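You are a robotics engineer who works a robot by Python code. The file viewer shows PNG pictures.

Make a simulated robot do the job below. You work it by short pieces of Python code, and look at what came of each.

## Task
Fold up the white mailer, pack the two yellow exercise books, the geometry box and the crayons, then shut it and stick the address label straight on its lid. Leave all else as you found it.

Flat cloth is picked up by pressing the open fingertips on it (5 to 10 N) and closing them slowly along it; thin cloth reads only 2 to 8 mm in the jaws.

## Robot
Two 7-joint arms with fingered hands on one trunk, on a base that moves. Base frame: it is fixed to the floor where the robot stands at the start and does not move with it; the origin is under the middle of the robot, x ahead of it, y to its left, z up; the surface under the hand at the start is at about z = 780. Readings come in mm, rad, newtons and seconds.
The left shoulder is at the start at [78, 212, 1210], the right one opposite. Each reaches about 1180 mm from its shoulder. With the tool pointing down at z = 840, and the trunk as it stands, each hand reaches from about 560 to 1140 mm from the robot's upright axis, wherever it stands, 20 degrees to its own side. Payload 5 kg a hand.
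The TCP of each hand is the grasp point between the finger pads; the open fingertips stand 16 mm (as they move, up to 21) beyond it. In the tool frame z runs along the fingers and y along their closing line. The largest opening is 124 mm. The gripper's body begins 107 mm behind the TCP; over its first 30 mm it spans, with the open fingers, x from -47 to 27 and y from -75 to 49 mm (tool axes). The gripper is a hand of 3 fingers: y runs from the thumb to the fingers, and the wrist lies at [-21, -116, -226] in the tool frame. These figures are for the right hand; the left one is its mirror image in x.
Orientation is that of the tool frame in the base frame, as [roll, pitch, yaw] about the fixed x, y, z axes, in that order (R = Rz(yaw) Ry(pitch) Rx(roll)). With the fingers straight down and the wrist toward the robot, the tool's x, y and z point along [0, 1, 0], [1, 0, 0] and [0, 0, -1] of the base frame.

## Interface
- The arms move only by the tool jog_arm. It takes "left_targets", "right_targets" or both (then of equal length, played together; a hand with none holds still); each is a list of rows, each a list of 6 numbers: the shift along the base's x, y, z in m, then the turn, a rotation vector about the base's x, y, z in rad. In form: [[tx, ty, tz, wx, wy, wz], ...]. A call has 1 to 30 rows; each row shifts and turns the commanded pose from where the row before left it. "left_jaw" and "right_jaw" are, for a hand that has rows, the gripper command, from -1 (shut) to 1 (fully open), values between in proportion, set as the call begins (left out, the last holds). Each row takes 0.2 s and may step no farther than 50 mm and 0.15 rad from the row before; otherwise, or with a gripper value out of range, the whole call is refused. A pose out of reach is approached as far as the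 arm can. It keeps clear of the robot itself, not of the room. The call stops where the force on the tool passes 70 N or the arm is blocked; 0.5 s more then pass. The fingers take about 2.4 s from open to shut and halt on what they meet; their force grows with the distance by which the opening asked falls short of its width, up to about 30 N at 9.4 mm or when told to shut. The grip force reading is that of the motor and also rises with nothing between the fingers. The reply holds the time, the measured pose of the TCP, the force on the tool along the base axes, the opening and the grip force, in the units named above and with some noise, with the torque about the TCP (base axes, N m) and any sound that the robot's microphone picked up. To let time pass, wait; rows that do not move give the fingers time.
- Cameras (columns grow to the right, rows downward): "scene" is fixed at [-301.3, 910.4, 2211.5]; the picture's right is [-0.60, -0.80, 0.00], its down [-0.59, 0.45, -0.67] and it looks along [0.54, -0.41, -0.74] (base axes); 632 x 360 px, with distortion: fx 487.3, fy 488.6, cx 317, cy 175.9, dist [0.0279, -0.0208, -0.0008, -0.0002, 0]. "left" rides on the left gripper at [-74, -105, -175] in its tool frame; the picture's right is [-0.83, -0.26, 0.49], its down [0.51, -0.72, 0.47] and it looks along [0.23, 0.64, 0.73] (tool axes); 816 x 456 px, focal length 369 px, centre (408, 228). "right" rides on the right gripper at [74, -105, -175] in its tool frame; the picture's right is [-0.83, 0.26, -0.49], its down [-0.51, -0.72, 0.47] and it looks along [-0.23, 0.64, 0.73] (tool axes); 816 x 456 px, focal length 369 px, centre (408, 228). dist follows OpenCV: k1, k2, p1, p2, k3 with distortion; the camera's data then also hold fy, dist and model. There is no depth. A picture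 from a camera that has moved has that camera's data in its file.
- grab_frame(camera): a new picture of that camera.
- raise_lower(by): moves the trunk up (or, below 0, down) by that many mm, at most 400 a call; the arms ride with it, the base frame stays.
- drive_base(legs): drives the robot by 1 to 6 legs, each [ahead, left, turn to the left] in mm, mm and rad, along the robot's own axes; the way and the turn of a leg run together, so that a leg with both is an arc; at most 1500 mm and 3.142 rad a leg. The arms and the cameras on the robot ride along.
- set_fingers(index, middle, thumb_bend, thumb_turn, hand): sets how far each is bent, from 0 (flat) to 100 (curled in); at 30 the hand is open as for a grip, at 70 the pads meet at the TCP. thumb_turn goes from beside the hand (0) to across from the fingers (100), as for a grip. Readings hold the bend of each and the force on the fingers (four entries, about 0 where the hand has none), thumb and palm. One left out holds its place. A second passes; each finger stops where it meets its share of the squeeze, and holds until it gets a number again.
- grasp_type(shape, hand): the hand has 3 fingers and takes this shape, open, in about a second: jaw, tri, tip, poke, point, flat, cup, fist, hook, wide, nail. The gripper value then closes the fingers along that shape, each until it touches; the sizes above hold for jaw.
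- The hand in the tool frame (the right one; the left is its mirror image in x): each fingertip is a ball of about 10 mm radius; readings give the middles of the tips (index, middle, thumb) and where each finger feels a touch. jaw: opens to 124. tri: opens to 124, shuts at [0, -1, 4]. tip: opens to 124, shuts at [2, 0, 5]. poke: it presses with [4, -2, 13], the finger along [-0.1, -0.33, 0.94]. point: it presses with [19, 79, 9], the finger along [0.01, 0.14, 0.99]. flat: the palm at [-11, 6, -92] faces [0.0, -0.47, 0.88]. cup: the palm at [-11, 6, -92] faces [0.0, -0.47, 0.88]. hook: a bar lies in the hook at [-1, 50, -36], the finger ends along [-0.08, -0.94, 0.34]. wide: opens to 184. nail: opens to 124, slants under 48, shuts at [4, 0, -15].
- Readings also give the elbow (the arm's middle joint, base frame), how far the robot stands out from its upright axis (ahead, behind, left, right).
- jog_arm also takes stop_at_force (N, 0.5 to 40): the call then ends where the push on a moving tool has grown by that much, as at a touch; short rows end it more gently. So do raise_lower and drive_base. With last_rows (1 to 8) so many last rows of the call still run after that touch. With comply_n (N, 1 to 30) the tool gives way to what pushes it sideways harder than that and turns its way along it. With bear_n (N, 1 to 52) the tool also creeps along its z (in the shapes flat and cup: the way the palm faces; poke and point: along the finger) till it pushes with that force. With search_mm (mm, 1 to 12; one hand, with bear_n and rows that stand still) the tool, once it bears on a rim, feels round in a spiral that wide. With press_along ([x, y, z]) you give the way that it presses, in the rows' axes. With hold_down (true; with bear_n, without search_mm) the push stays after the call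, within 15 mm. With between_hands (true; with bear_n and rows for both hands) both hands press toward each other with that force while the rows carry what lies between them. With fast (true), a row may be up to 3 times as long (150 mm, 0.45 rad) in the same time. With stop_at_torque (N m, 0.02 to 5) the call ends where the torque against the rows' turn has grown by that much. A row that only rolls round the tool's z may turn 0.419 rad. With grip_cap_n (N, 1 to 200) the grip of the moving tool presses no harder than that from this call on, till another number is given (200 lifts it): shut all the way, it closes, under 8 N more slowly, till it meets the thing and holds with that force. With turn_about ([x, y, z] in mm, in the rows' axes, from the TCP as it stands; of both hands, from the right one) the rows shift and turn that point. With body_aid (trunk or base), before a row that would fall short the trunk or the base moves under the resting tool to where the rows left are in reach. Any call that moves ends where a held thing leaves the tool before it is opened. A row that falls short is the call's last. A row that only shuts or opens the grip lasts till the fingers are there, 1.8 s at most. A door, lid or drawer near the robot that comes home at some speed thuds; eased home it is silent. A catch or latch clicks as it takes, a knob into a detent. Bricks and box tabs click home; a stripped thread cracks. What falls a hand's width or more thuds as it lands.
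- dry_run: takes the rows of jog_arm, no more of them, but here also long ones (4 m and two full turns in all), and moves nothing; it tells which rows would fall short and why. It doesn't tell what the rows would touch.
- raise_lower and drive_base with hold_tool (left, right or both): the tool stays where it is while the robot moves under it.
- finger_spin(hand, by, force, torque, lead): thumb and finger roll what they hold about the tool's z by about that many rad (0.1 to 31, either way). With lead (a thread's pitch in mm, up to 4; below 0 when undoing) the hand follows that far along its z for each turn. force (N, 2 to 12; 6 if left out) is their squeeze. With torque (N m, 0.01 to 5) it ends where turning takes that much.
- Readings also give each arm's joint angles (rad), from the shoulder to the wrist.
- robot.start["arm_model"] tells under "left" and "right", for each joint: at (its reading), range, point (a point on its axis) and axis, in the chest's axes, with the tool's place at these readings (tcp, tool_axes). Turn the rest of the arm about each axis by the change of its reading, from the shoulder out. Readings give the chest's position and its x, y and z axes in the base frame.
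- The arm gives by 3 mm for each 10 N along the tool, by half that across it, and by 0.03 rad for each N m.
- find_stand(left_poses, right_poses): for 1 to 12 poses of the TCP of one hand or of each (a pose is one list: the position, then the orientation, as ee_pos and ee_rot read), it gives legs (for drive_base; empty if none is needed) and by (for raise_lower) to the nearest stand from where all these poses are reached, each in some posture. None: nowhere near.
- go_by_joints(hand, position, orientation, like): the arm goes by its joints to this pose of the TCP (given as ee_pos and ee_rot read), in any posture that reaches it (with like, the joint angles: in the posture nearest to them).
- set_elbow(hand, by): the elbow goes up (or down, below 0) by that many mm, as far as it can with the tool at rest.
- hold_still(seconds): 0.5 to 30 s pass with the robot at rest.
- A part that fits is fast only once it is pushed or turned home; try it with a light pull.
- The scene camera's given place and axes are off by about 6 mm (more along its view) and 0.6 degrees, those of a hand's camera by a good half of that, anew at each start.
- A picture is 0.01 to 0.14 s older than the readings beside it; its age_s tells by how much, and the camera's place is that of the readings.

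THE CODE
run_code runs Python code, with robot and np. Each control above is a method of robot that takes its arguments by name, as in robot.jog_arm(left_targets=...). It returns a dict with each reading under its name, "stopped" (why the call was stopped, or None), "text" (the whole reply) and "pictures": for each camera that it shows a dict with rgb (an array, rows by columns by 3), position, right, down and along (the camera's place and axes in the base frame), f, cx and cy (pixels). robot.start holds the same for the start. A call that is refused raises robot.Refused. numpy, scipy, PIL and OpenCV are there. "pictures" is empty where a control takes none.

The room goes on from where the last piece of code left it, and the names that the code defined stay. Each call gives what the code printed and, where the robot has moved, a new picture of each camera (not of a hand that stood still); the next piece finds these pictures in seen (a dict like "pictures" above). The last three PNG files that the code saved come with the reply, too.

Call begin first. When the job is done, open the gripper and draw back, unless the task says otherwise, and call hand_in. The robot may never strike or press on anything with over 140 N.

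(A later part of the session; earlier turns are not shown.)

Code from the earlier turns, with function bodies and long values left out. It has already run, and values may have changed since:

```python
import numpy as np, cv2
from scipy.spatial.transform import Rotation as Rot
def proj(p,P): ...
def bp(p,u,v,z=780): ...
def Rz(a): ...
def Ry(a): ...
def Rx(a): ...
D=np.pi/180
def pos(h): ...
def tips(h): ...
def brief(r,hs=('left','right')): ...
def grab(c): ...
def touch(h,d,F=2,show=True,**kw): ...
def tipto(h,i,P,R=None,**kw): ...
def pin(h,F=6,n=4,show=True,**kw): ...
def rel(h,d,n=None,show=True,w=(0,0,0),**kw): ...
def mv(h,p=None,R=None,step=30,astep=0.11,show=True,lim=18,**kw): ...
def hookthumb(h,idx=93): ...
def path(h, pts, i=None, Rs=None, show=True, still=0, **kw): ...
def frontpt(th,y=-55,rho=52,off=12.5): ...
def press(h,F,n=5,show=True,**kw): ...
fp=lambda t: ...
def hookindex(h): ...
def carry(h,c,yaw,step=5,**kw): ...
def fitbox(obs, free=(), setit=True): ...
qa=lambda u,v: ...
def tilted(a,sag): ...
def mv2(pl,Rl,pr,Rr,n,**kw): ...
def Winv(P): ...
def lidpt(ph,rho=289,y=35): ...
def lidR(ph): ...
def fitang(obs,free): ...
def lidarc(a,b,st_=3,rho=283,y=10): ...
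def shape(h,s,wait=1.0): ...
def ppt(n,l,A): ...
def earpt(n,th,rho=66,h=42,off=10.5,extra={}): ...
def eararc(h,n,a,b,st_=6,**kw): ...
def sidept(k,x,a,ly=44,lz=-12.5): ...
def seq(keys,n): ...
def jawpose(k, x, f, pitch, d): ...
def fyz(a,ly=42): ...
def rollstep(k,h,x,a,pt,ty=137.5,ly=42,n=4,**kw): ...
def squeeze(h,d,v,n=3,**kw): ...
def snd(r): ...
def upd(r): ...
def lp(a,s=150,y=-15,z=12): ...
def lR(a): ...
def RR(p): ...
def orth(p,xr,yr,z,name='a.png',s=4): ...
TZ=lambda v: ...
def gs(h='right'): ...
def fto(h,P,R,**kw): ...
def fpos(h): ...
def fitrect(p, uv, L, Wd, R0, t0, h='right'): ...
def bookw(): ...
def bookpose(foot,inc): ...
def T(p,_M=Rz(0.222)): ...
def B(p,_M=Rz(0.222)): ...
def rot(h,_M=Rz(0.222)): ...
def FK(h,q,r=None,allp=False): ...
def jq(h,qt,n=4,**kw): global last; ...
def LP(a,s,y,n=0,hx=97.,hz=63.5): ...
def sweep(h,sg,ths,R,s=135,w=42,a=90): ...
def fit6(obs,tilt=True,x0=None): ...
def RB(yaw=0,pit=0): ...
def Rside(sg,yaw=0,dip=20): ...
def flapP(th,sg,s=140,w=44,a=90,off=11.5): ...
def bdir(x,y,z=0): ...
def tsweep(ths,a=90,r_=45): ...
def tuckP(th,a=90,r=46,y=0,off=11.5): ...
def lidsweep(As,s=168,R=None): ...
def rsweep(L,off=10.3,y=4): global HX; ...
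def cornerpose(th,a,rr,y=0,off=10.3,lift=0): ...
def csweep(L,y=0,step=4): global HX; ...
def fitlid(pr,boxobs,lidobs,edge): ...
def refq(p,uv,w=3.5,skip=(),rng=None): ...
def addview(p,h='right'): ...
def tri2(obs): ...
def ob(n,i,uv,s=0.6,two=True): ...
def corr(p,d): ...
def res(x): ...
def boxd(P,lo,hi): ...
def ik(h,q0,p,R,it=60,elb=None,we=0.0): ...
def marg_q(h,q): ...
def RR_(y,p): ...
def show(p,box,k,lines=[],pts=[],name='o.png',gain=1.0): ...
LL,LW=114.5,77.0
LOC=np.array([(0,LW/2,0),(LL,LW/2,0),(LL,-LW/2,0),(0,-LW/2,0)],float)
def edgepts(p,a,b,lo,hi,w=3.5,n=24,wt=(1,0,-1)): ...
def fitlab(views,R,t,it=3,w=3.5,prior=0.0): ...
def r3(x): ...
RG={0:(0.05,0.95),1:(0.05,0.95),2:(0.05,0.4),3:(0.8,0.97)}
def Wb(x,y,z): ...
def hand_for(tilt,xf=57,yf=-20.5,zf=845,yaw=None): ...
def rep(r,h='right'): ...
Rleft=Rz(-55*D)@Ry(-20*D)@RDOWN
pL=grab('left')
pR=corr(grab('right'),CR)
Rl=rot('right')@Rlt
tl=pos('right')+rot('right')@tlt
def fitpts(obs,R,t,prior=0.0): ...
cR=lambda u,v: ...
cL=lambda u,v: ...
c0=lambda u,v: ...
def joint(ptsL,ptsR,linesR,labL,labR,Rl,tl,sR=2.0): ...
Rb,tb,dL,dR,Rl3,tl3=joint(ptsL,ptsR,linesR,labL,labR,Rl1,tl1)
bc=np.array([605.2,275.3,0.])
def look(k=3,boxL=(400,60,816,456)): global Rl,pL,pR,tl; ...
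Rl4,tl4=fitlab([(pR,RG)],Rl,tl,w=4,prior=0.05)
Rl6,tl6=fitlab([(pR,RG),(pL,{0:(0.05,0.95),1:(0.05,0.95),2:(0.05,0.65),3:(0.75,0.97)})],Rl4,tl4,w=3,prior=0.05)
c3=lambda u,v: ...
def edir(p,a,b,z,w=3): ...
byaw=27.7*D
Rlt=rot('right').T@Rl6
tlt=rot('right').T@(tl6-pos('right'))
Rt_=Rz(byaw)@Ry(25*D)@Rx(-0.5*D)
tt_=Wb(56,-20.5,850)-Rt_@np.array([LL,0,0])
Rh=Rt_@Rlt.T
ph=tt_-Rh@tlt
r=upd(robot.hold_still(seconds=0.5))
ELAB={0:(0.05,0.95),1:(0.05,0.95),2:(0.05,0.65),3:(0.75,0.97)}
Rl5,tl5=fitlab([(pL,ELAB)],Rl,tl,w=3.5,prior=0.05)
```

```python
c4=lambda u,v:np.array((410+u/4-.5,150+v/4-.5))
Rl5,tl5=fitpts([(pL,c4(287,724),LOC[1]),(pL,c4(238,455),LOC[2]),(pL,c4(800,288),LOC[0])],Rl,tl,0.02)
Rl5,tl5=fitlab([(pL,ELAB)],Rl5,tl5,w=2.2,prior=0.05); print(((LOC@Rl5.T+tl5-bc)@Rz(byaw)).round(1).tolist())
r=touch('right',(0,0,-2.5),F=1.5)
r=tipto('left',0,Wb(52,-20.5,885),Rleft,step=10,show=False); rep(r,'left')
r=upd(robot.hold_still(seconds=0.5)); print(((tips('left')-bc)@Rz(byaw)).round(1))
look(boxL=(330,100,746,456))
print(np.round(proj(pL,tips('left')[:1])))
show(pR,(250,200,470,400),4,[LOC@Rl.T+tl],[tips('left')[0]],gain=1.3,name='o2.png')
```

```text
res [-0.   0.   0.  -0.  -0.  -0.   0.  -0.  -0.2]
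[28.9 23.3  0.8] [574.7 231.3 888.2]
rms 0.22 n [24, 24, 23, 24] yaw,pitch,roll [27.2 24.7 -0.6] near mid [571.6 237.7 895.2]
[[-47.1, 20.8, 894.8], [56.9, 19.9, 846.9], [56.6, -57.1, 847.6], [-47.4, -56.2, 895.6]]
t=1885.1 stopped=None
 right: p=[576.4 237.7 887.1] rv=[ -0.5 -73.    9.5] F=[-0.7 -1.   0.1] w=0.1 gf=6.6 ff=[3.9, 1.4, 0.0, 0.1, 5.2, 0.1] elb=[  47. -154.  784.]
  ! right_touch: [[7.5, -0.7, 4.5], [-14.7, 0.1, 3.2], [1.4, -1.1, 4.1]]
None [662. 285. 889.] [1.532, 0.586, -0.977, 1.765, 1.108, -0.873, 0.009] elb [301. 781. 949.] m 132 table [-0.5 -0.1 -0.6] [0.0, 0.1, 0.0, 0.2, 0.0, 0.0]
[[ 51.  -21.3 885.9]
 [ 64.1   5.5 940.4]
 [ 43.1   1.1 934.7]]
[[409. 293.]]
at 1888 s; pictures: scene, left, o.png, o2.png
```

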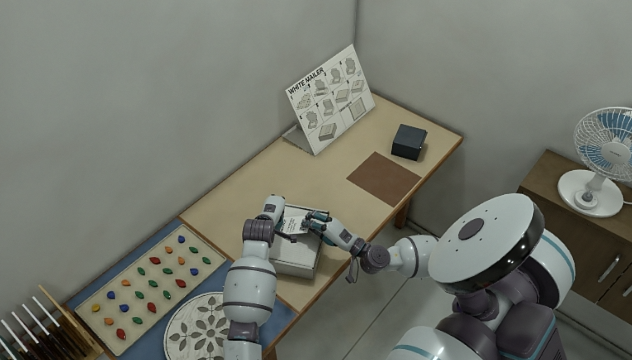

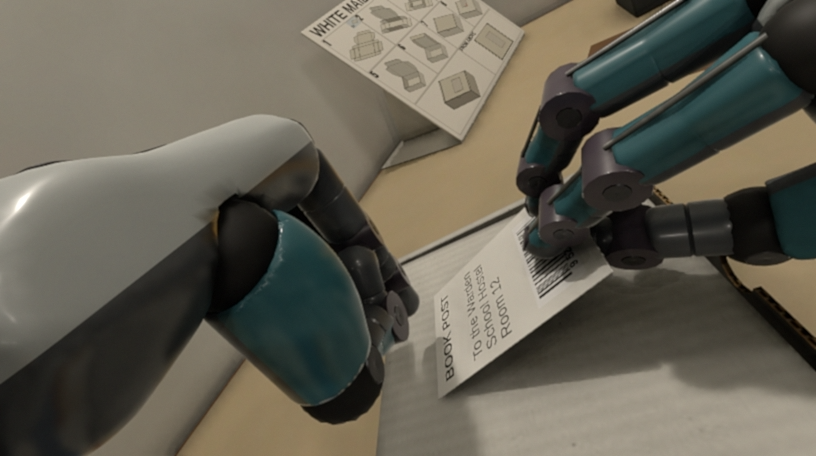

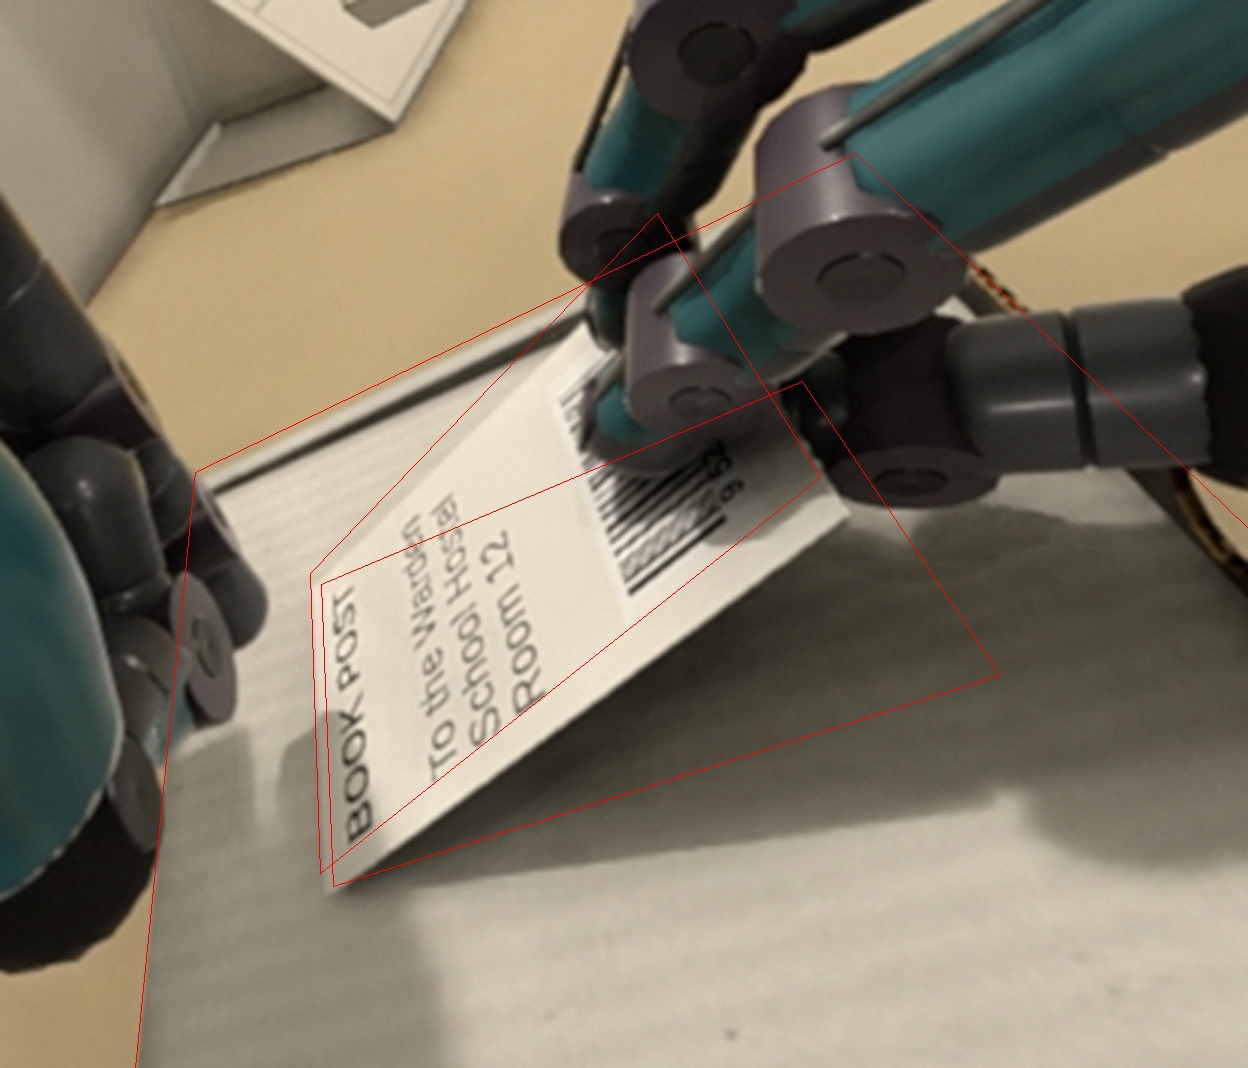

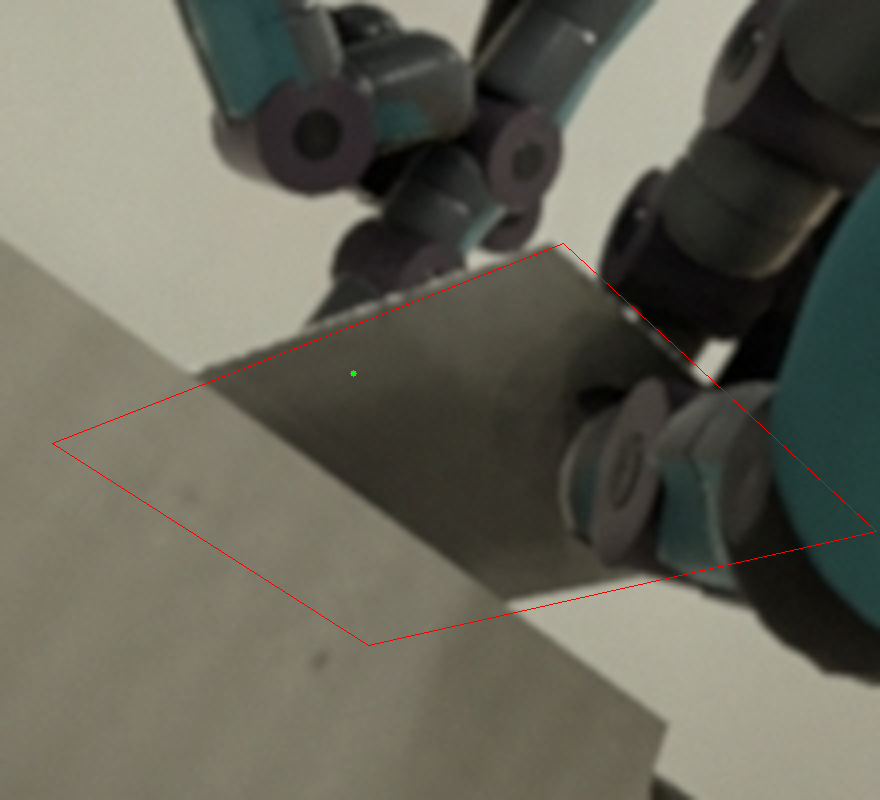

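```python
raw=grab('left'); print('tip px raw',proj(raw,tips('left')[:1]).round(1),'seen about',(330+222/3,100+603/3))
c5=lambda u,v:np.array((330+u/3-.5,100+v/3-.5))
for nm,pp in (('raw',raw),('corr',pL)):
    R_,t_=fitpts([(pp,c5(326,895),LOC[1]),(pp,c5(314,585),LOC[2]),(pp,c5(850,514),LOC[0])],Rl5,tl5,0.02)
    R_,t_=fitlab([(pp,ELAB)],R_,t_,w=2.5,prior=0.05); print(nm,((LOC@R_.T+t_-bc)@Rz(byaw)).round(1).tolist())
    d=np.linalg.norm(tips('left')[0]-pp['position']); u,v=c5(222,603)
    ray=np.array(pp['along'])+np.array(pp['right'])*(u-pp['cx'])/pp['f']+np.array(pp['down'])*(v-pp['cy'])/pp['f']; Pt=pp['position']+ray/np.linalg.norm(ray)*np.linalg.norm(tips('left')[0]-raw['position'])
    print('  tip in box',((Pt-bc)@Rz(byaw)).round(1))
show(raw,(360,250,460,350),8,[],[tips('left')[0]],gain=1.8)
```

```text
tip px raw [[412.8 297.2]] seen about (404.0, 301.0)
res [-0.  0.  0. -0. -0. -0. -0. -0. -0.]
[27.3 22.9 -0.6] [570.5 237.4 894.2]
rms 0.2 n [24, 24, 24, 22] yaw,pitch,roll [27.7 22.9 -0.4] near mid [570.3 238.  894.6]
raw [[-48.3, 21.7, 894.3], [57.1, 21.7, 849.7], [57.4, -55.3, 850.3], [-48.1, -55.3, 894.8]]
  tip in box [ 56.2 -19.7 887.8]
res [-0.   0.   0.  -0.  -0.  -0.  -0.  -0.  -0.1]
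[27.1 23.6 -1. ] [570.5 237.7 891.6]
rms 0.26 n [24, 24, 24, 23] yaw,pitch,roll [27.5 23.5 -0.8] near mid [570.3 238.2 892. ]
corr [[-48.2, 21.9, 891.5], [56.8, 21.5, 845.7], [56.9, -55.5, 846.7], [-48.1, -55.1, 892.5]]
  tip in box [ 56.2 -19.7 884.1]
at 1888 s; pictures: o.png
```

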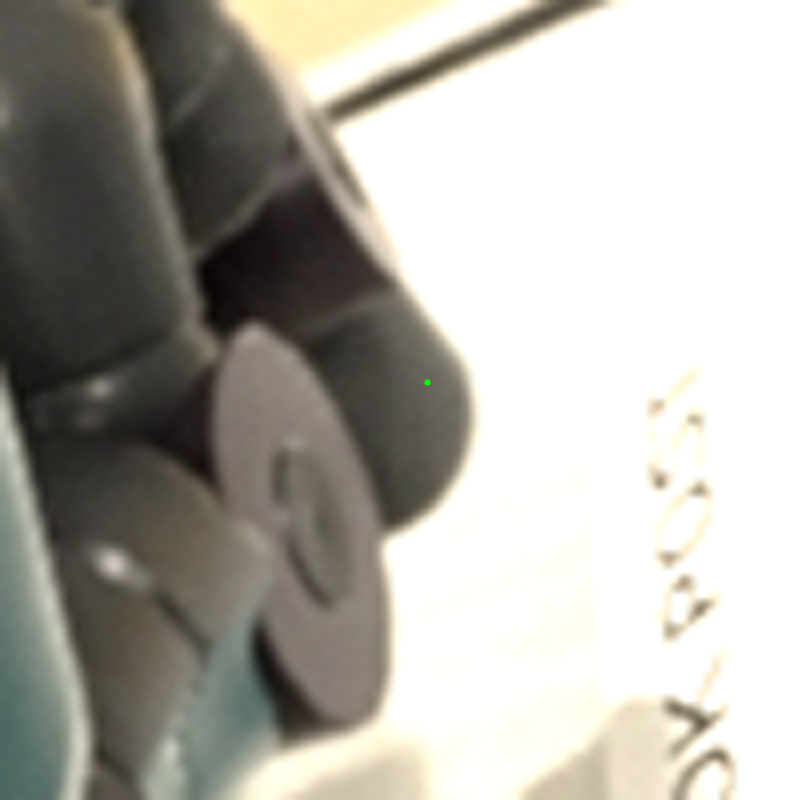

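```python
bx_=Rz(byaw)@np.array([1.,0,0]); by_=Rz(byaw)@np.array([0,1.,0]); ez=np.array([0,0,1.])
rel('left',-6.5*bx_+2*by_-16*ez,n=4,show=False)
r=touch('left',-16*ez,F=1.2)
r=upd(robot.hold_still(seconds=0.5)); print(((tips('left')[0]-bc)@Rz(byaw)).round(1),T(r['left_mean force']),T(r['right_mean force']),r['left_finger forces'],r['right_finger forces'])
pL=corr(grab('left'),dL); show(pL,(330,100,746,456),3,gain=1.3)
```

```text
t=1890.7 stopped=stopped in row 7 (left hand): the force on the tool changed by as much as was asked; the commanded pose now lies on the row's line, as far along as the tool got
 left: p=[655.4 284.4 862.7] rv=[ -9.5 -18.3 -54.1] F=[-0.4 -0.2  1.2] w=0.0 gf=0.0 ff=[0.6, 0.0, 0.0, 0.1, 0.0, 0.0] elb=[294. 785. 932.]
  ! left_touch: [[-7.9, 3.2, 14.1], -, -]
  ! right_touch: [[7.7, -2.7, 3.6], [-14.9, 0.4, 3.5], [0.8, -2.2, 4.0]]
[ 44.9 -18.6 859.5] [0.38135035 0.19071422 0.55      ] [-0.08400191 -0.1450644  -0.1       ] [0.6, 0.1, 0.0, 0.1, 0.0, 0.1] [4.1, 1.2, 0.1, 0.0, 5.3, 0.0]
at 1891 s; pictures: scene, left, o.png
```

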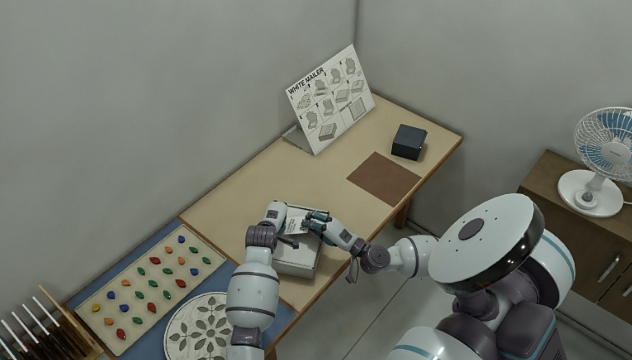

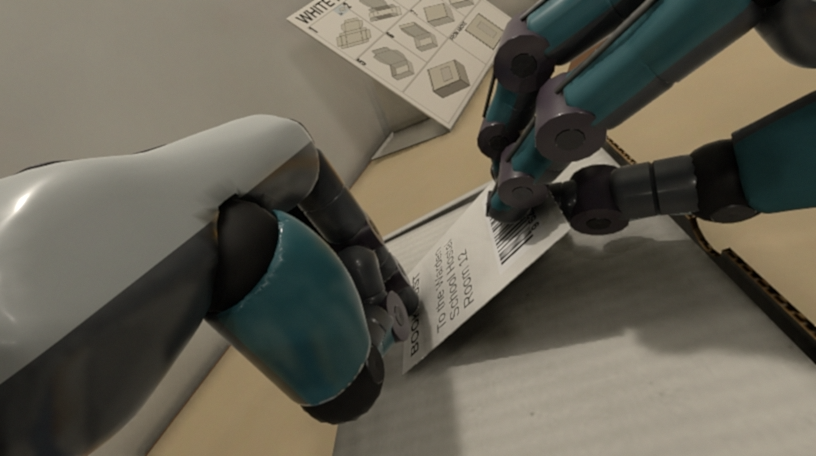

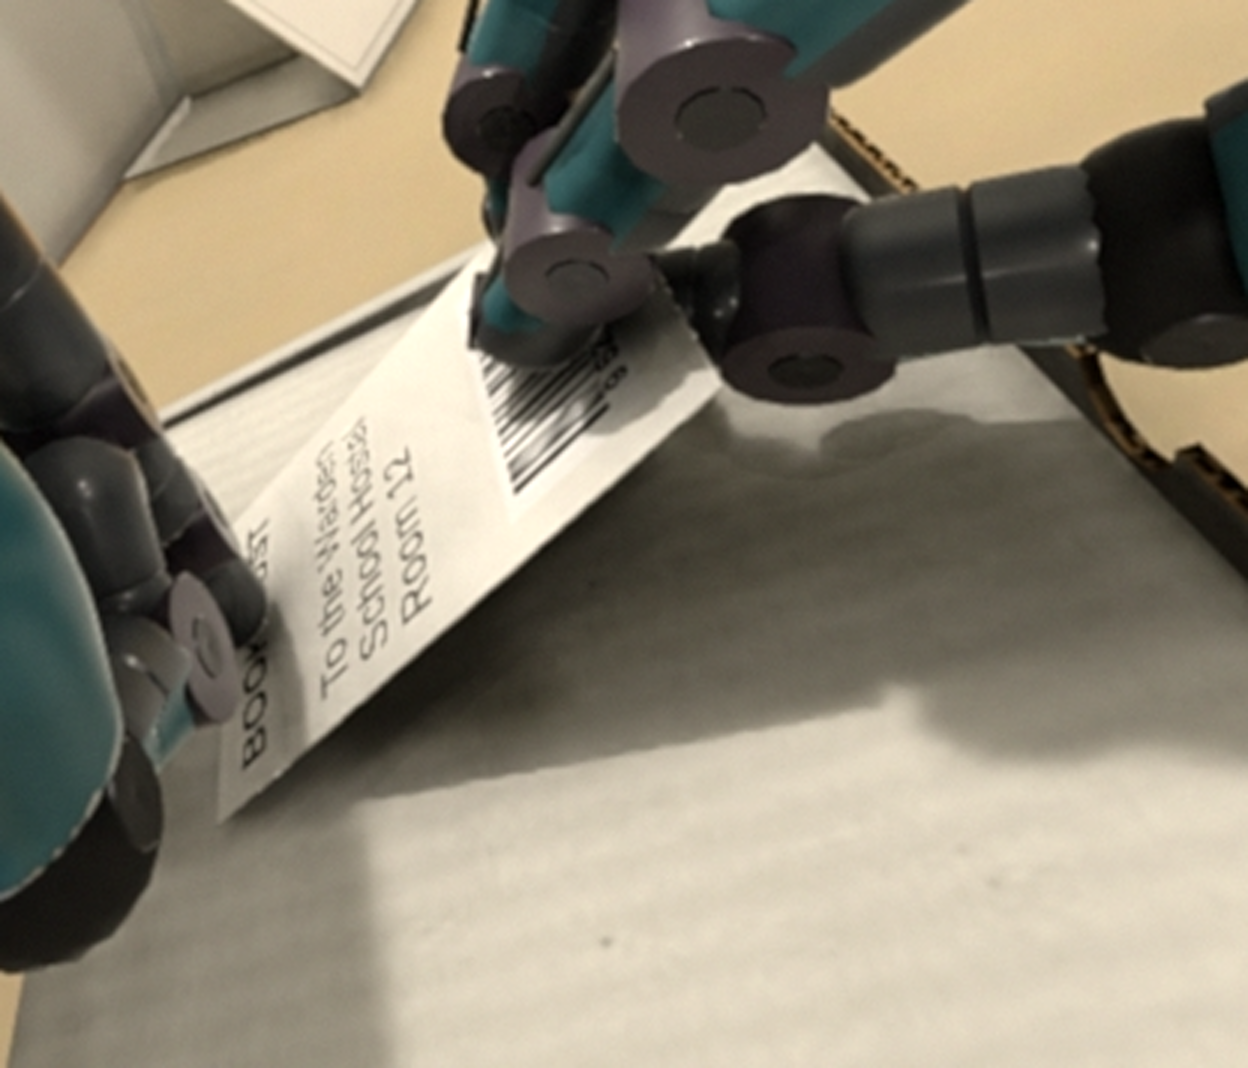

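```python
r=pin('left',2,n=4)
print(((tips('left')[0]-bc)@Rz(byaw)).round(1),T(r['left_mean force']), r['right_bend'])
r=upd(robot.set_fingers(index=56,middle=56,hand='right')); brief(r,('left','right')); print(r['right_fingertips'], r['right_bend'])
pL=corr(grab('left'),dL); show(pL,(330,100,746,456),3,gain=1.3)
print(((tips('right')-bc)@Rz(byaw)).round(1))
```

```text
>> left_still pressing with: 2
t=1892.4 stopped=None
 left: p=[655.8 284.2 862.9] rv=[ -9.7 -18.4 -54.1] F=[ 2.3 -0.4  2.5] w=0.0 gf=0.0 ff=[3.4, 0.0, 0.1, 0.0, 0.0, 0.1] elb=[292. 781. 934.]
  ! left_touch: [[-7.9, 4.8, 14.5], -, -]
  ! right_touch: [[7.8, -2.3, 4.4], [-15.9, 0.3, 3.0], [0.5, -2.2, 4.0]]
[ 44.4 -17.6 859.8] [0.37538516 0.02803534 1.88      ] [71.0, 71.0, 69.0, 100.0]
   >> left_still pressing with: 2
t=1893.7 stopped=None
 left: p=[655.6 284.4 863. ] rv=[ -9.7 -18.5 -54.2] F=[ 1.8 -0.1  2.6] w=0.0 gf=0.1 ff=[2.9, 0.0, 0.0, 0.0, 0.0, 0.1] elb=[292. 781. 934.]
 right: p=[576.2 237.8 887.3] rv=[ -0.5 -73.    9.6] F=[ 0.1 -0.2 -0.6] w=9.4 gf=0.3 ff=[0.1, 0.0, 0.0, 0.0, 0.3, 0.0] elb=[  52. -154.  784.]
  ! left_touch: [[-8.3, 4.6, 14.3], -, -]
  ! right_touch: [-, -, [1.1, 0.2, 4.2]]
[[8.6, 12.1, 4.1], [-13.8, 17.6, 4.2], [0.5, -11.4, 2.4]] [69.0, 66.0, 69.0, 100.0]
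[[-32.7 -13.4 896.7]
 [-38.8 -34.4 904.2]
 [-44.4 -20.  875.7]]
at 1894 s; pictures: scene, right, o.png
```

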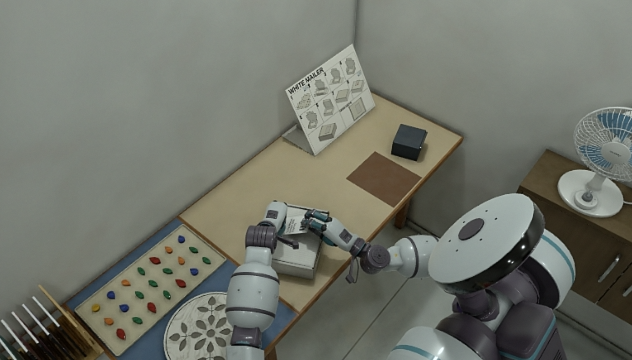

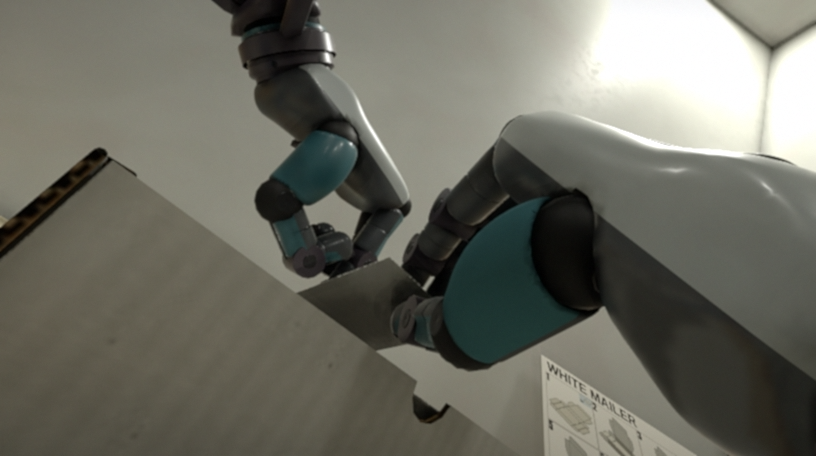

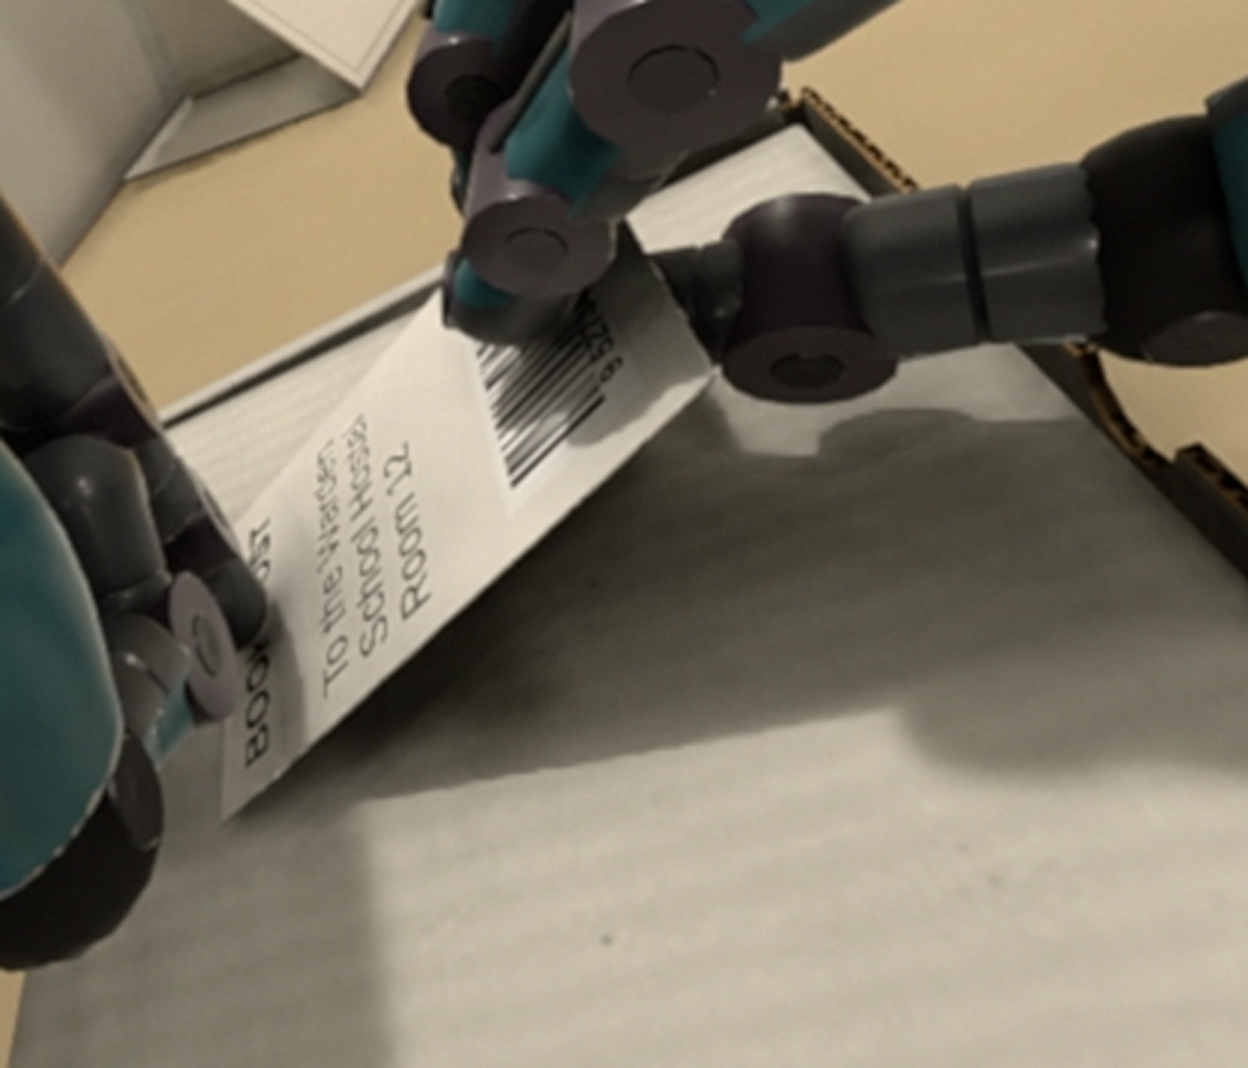

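```python
r=upd(robot.hold_still(seconds=1.5)); print(r['right_fingertips'], r['right_bend'])
P0=tips('right')[2]; Rr=rot('right')
Rn=Rot.from_rotvec(by_*15*D).as_matrix()@Rr
r=tipto('right',2,P0-5*bx_-15*ez,Rn,step=1.5,astep=0.02,show=False,stop_at_force=2); brief(r,('left','right'))
print(((tips('right')-bc)@Rz(byaw)).round(1),((tips('left')[0]-bc)@Rz(byaw)).round(1))
pL=corr(grab('left'),dL); show(pL,(330,100,746,456),3,gain=1.3)
```

```text
>> left_still pressing with: 2
[[8.9, 23.9, 6.1], [-15.4, 28.4, 3.9], [0.5, -11.4, 2.4]] [60.0, 58.0, 69.0, 100.0]
   >> left_still pressing with: 2
   >> left_still pressing with: 2
t=1899.2 stopped=None
 left: p=[656.2 285.1 859.3] rv=[ -9.6 -18.4 -54.1] F=[0.2 0.6 0.7] w=0.0 gf=0.0 ff=[1.1, 0.1, 0.0, 0.0, 0.0, 0.0] elb=[292. 786. 930.]
 right: p=[572.3 238.1 871.4] rv=[ -5.3 -59.2  13.5] F=[ 0.9 -0.2 -0.5] w=27.9 gf=0.1 ff=[0.0, 0.0, 0.1, 0.0, 0.1, 0.0] elb=[  84. -178.  812.]
  ! left_touch: [[-8.5, 1.6, 12.5], -, -]
[[-21.4 -13.5 893.9]
 [-30.6 -34.4 897.7]
 [-48.9 -17.1 861.7]] [ 45.3 -17.7 855.9]
at 1899 s; pictures: scene, right, left, o.png
```

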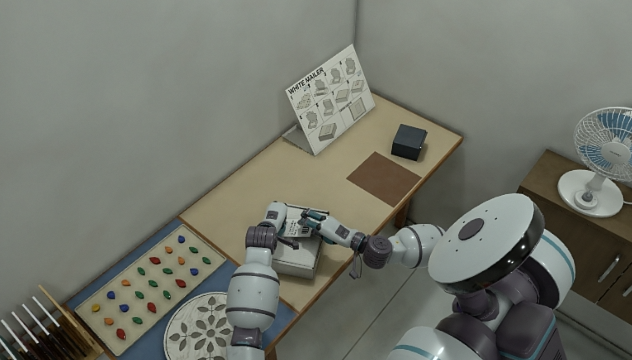

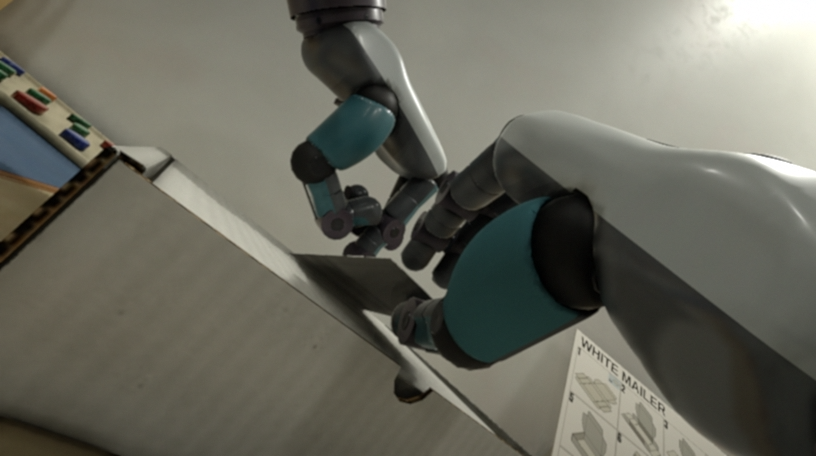

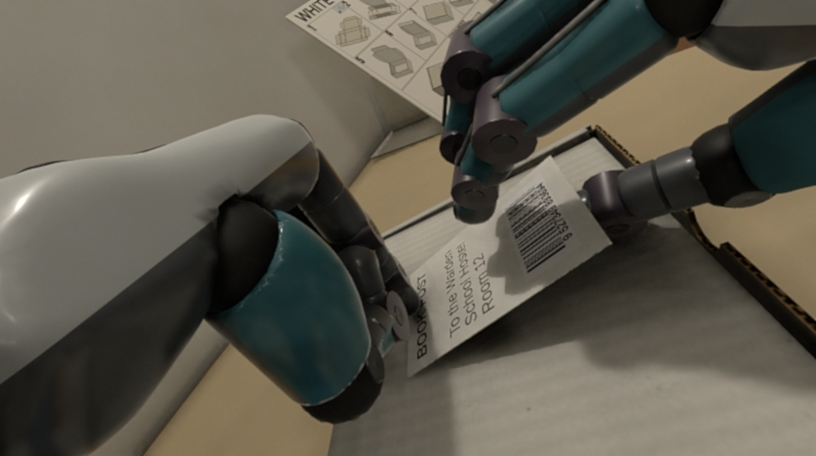

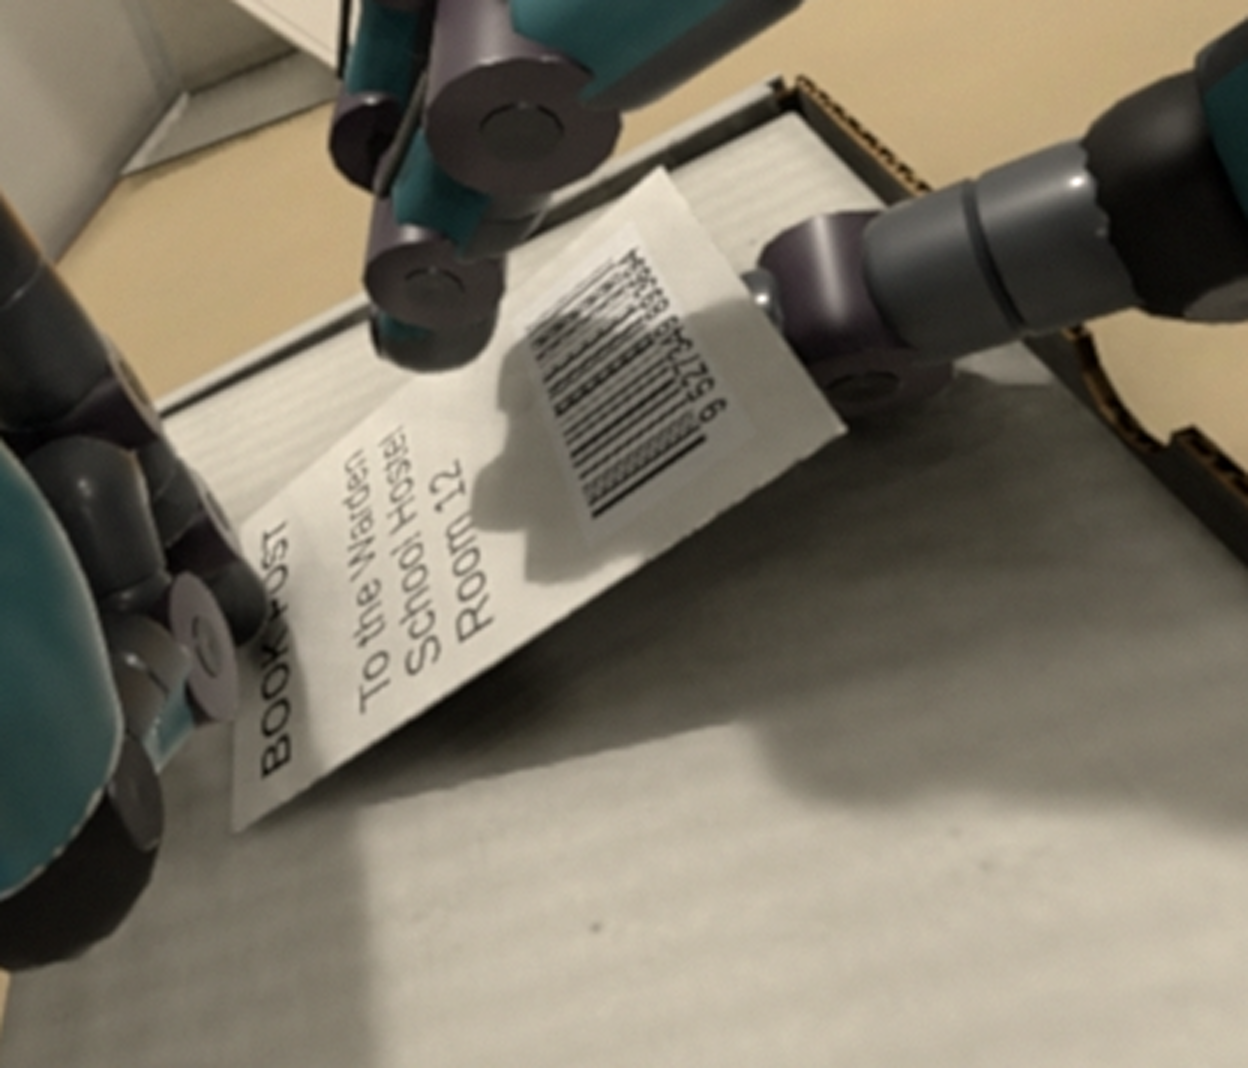

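```python
R_,t_=fitpts([(pL,c5(236,833),LOC[1]),(pL,c5(243,520),LOC[2]),(pL,c5(847,432),LOC[0]),(pL,c5(663,166),LOC[3])],Rl5,tl5,0.0)
R_,t_=fitlab([(pL,{0:(0.05,0.95),1:(0.02,0.25),2:(0.05,0.95),3:(0.05,0.95)})],R_,t_,w=2.5,prior=0.02); print(((LOC@R_.T+t_-bc)@Rz(byaw)).round(1).tolist())
print('hinge',edir(pL,(334,424),(329,454),845))
print('right gap',edir(pL,c5(175,408),c5(360,322),844,1.5))
print('front',edir(pL,c5(810,80),c5(925,185),845,2))
r=upd(robot.hold_still(seconds=0.6)); print(T(r['left_mean force']),T(r['right_mean force']),r['left_finger forces'],r['right_finger forces'])
```

```text
res [-0.1 -0.2  0.   0.3  0.1  0.1 -0.1 -0.1 -0.  -0.  -0. ]
[27.8 16.7 -0.9] [559.7 236.4 876.3]
rms 0.36 n [24, 24, 22, 24] yaw,pitch,roll [28.3 16.7 -0.3] near mid [559.5 237.2 877.1]
[[-58.6, 26.0, 876.9], [51.1, 27.1, 844.1], [52.0, -49.9, 844.5], [-57.7, -51.0, 877.3]]
Traceback (most recent call last):
  File "code273", line 3, in <module>
    print('hinge',edir(pL,(334,424),(329,454),845))
                  ~~~~^^^^^^^^^^^^^^^^^^^^^^^^^^^^
  File "code266", line 7, in edir
    e=edgepts(p,np.array(a,float),np.array(b,float),0,1,w,40); P=np.array([bp(p,u,v,z) for u,v in e])[:,:2]
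                                                                           ~~^^^^^^^^^
  File "code2", line 23, in bp
    d=ray(p,u,v); return p['position']+d*(z-p['position'][2])/d[2]
TypeError: 'numpy.ndarray' object is not callable
at 1899 s; pictures: none, as the robot has not moved
```

```python
import linecache
src=''.join(linecache.getlines('code2')); i=src.find('def ray'); j=src.find('\ndef ',i+5); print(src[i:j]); exec(src[i:j],globals())
print('hinge',edir(pL,(334,424),(329,454),845))
print('right gap',edir(pL,c5(175,408),c5(360,322),844,1.5))
print('front',edir(pL,c5(810,80),c5(925,185),845,2))
r=upd(robot.hold_still(seconds=0.6)); print(T(r['left_mean force']),T(r['right_mean force']),r['left_finger forces'],r['right_finger forces'])
top=np.array([Wb(x,y,845) for x,y in [(97,126),(97,-126),(-97,-126),(-97,126)]])
show(pL,(320,100,816,456),2.5,[top,LOC@R_.T+t_],gain=1.3)
```

```text
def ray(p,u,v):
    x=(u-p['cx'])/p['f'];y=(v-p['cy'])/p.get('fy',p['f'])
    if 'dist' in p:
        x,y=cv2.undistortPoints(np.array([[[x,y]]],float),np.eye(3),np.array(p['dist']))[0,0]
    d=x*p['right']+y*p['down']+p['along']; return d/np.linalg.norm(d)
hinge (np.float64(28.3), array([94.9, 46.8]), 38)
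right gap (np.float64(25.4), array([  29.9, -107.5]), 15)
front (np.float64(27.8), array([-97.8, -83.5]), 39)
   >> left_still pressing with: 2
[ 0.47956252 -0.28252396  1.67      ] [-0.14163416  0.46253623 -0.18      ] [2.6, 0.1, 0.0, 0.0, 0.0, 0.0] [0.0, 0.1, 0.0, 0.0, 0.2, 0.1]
at 1900 s; pictures: scene, o.png
```

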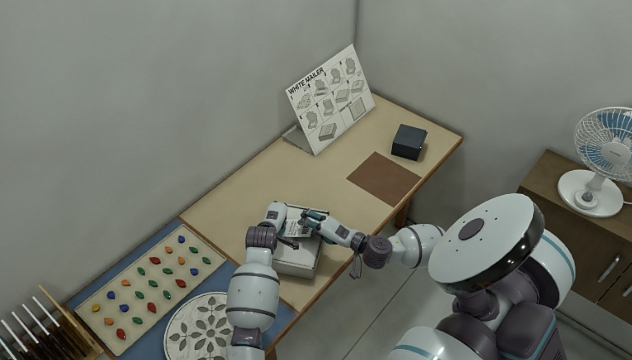

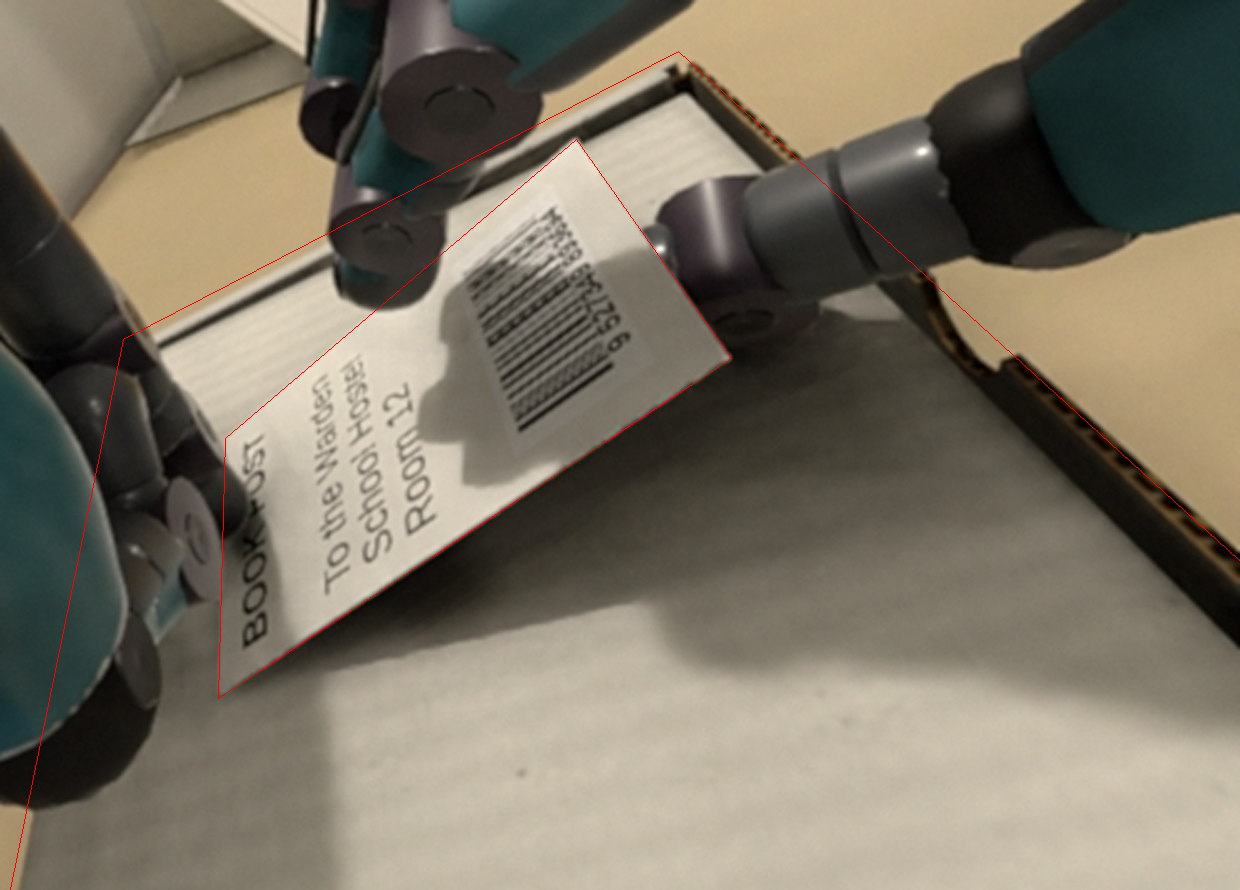

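```python
rel('left',7*ez,n=3,show=False)
rel('left',-10*bx_+2*by_+1*ez,n=3,show=False)
r=touch('left',-12*ez,F=1.0)
print(((tips('left')[0]-bc)@Rz(byaw)).round(1))
pL=corr(grab('left'),dL); show(pL,(320,100,816,456),2.5,[top,LOC@R_.T+t_],gain=1.3)
```

```text
t=1902.9 stopped=stopped in row 4 (left hand): the force on the tool changed by as much as was asked; the commanded pose now lies on the row's line, as far along as the tool got
 left: p=[645.3 282.5 861.8] rv=[ -9.6 -18.5 -54. ] F=[-0.7  0.3  2.2] w=0.0 gf=0.0 ff=[1.3, 0.0, 0.0, 0.0, 0.0, 0.1] elb=[287. 783. 928.]
  ! left_touch: [[-7.6, 5.7, 14.3], -, -]
[ 35.5 -16.  858.6]
at 1903 s; pictures: scene, left, o.png
```

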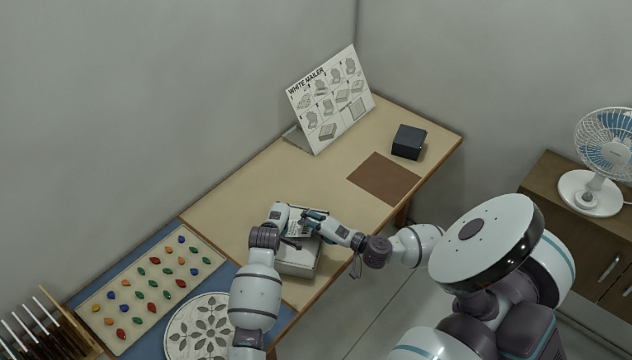

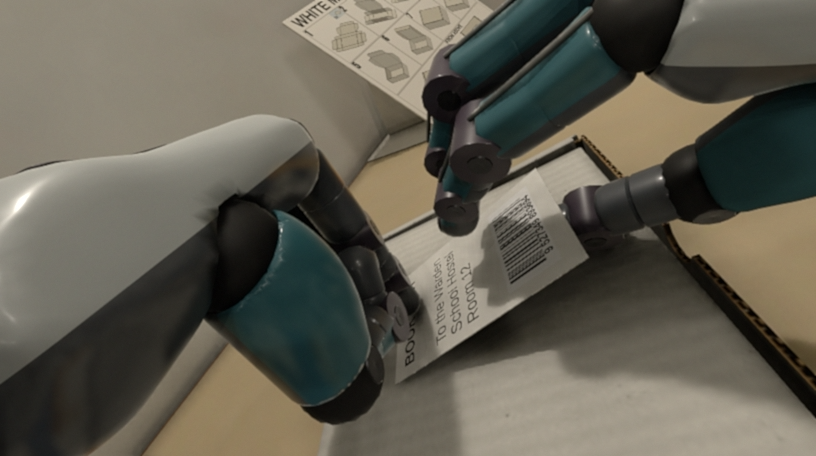

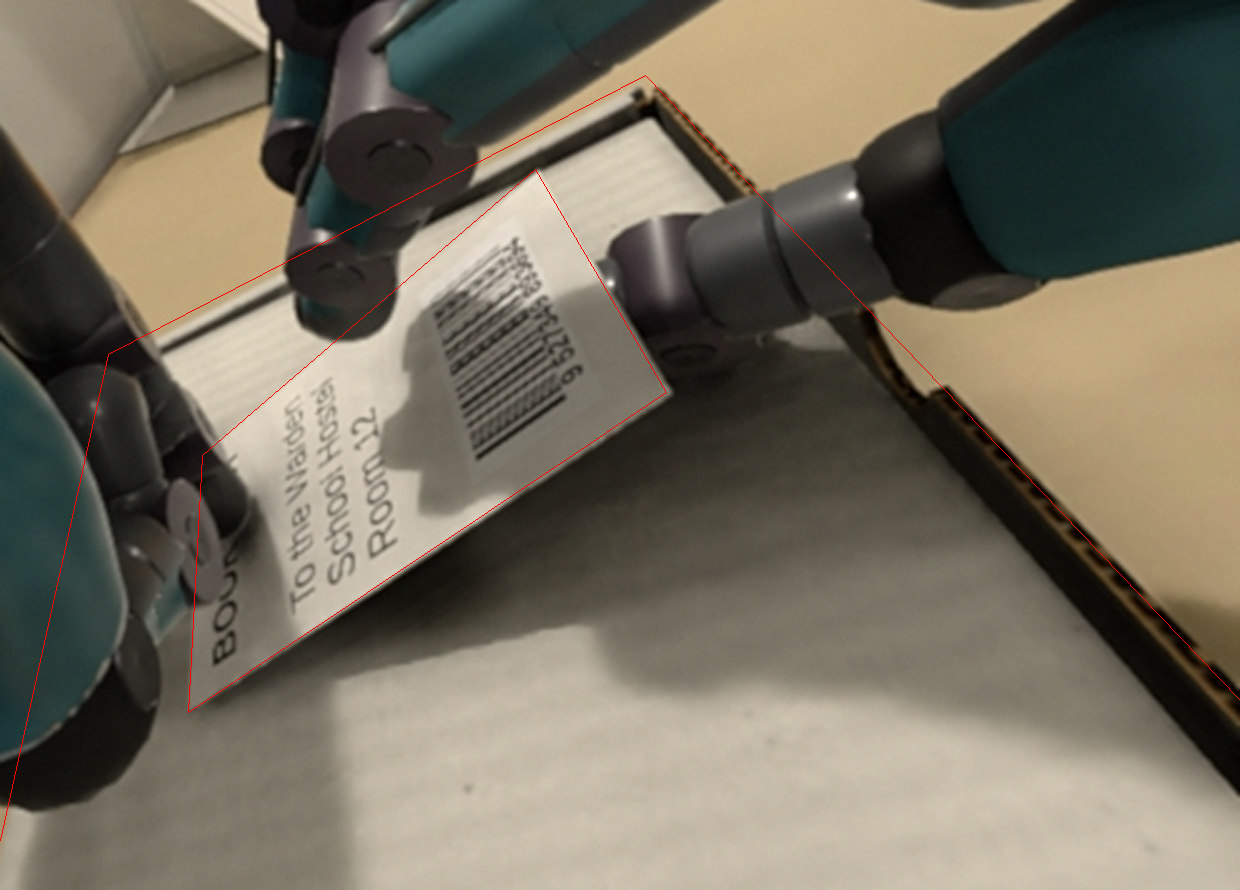

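```python
r=pin('left',2,n=3,show=False)
r=rel('right',-12*bx_,n=8,show=False,stop_at_force=2); brief(r,('left','right'))
pL=corr(grab('left'),dL); show(pL,(320,100,816,456),2.5,[top],gain=1.3,name='o2.png')
r=rel('right',-10*bx_+2*ez,n=7,show=False,stop_at_force=2); brief(r,('left','right'))
r=upd(robot.hold_still(seconds=1.0)); print(T(r['left_mean force']),((tips('left')[0]-bc)@Rz(byaw)).round(1),((tips('right')-bc)@Rz(byaw)).round(1))
pL=corr(grab('left'),dL); show(pL,(320,100,816,456),2.5,[top],gain=1.3)
```

```text
>> left_still pressing with: 2
   >> left_still pressing with: 2
t=1905.7 stopped=None
 left: p=[645.2 282.6 861.7] rv=[ -9.6 -18.5 -54. ] F=[-0.1  0.2  0.7] w=0.0 gf=0.1 ff=[1.0, 0.0, 0.1, 0.1, 0.0, 0.0] elb=[287. 783. 928.]
 right: p=[563.8 230.4 870.9] rv=[ -5.4 -59.1  13.4] F=[ 0.2  0.7 -0.7] w=28.2 gf=0.2 ff=[0.1, 0.0, 0.1, 0.0, 0.1, 0.0] elb=[  72. -186.  816.]
  ! left_touch: [[-7.5, 4.3, 14.9], -, -]
   >> left_still pressing with: 2
t=1907.6 stopped=None
 left: p=[645.1 282.8 861.6] rv=[ -9.5 -18.3 -54.1] F=[ 0.2 -0.   1.1] w=0.0 gf=0.0 ff=[0.6, 0.1, 0.0, 0.0, 0.0, 0.0] elb=[289. 784. 929.]
 right: p=[554.8 225.9 873.5] rv=[ -5.2 -59.1  13.6] F=[-0.6 -0.9 -0.1] w=28.2 gf=0.0 ff=[0.0, 0.0, 0.0, 0.0, 0.1, 0.1] elb=[  63. -193.  820.]
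  ! left_touch: [[-7.7, 5.7, 15.1], -, -]
   >> left_still pressing with: 2
[0.03177269 0.09534409 0.97      ] [ 35.4 -15.1 857.5] [[-42.6 -16.1 896. ]
 [-51.8 -37.1 899.8]
 [-71.1 -19.4 862.4]]
at 1909 s; pictures: scene, right, o2.png, o.png
```

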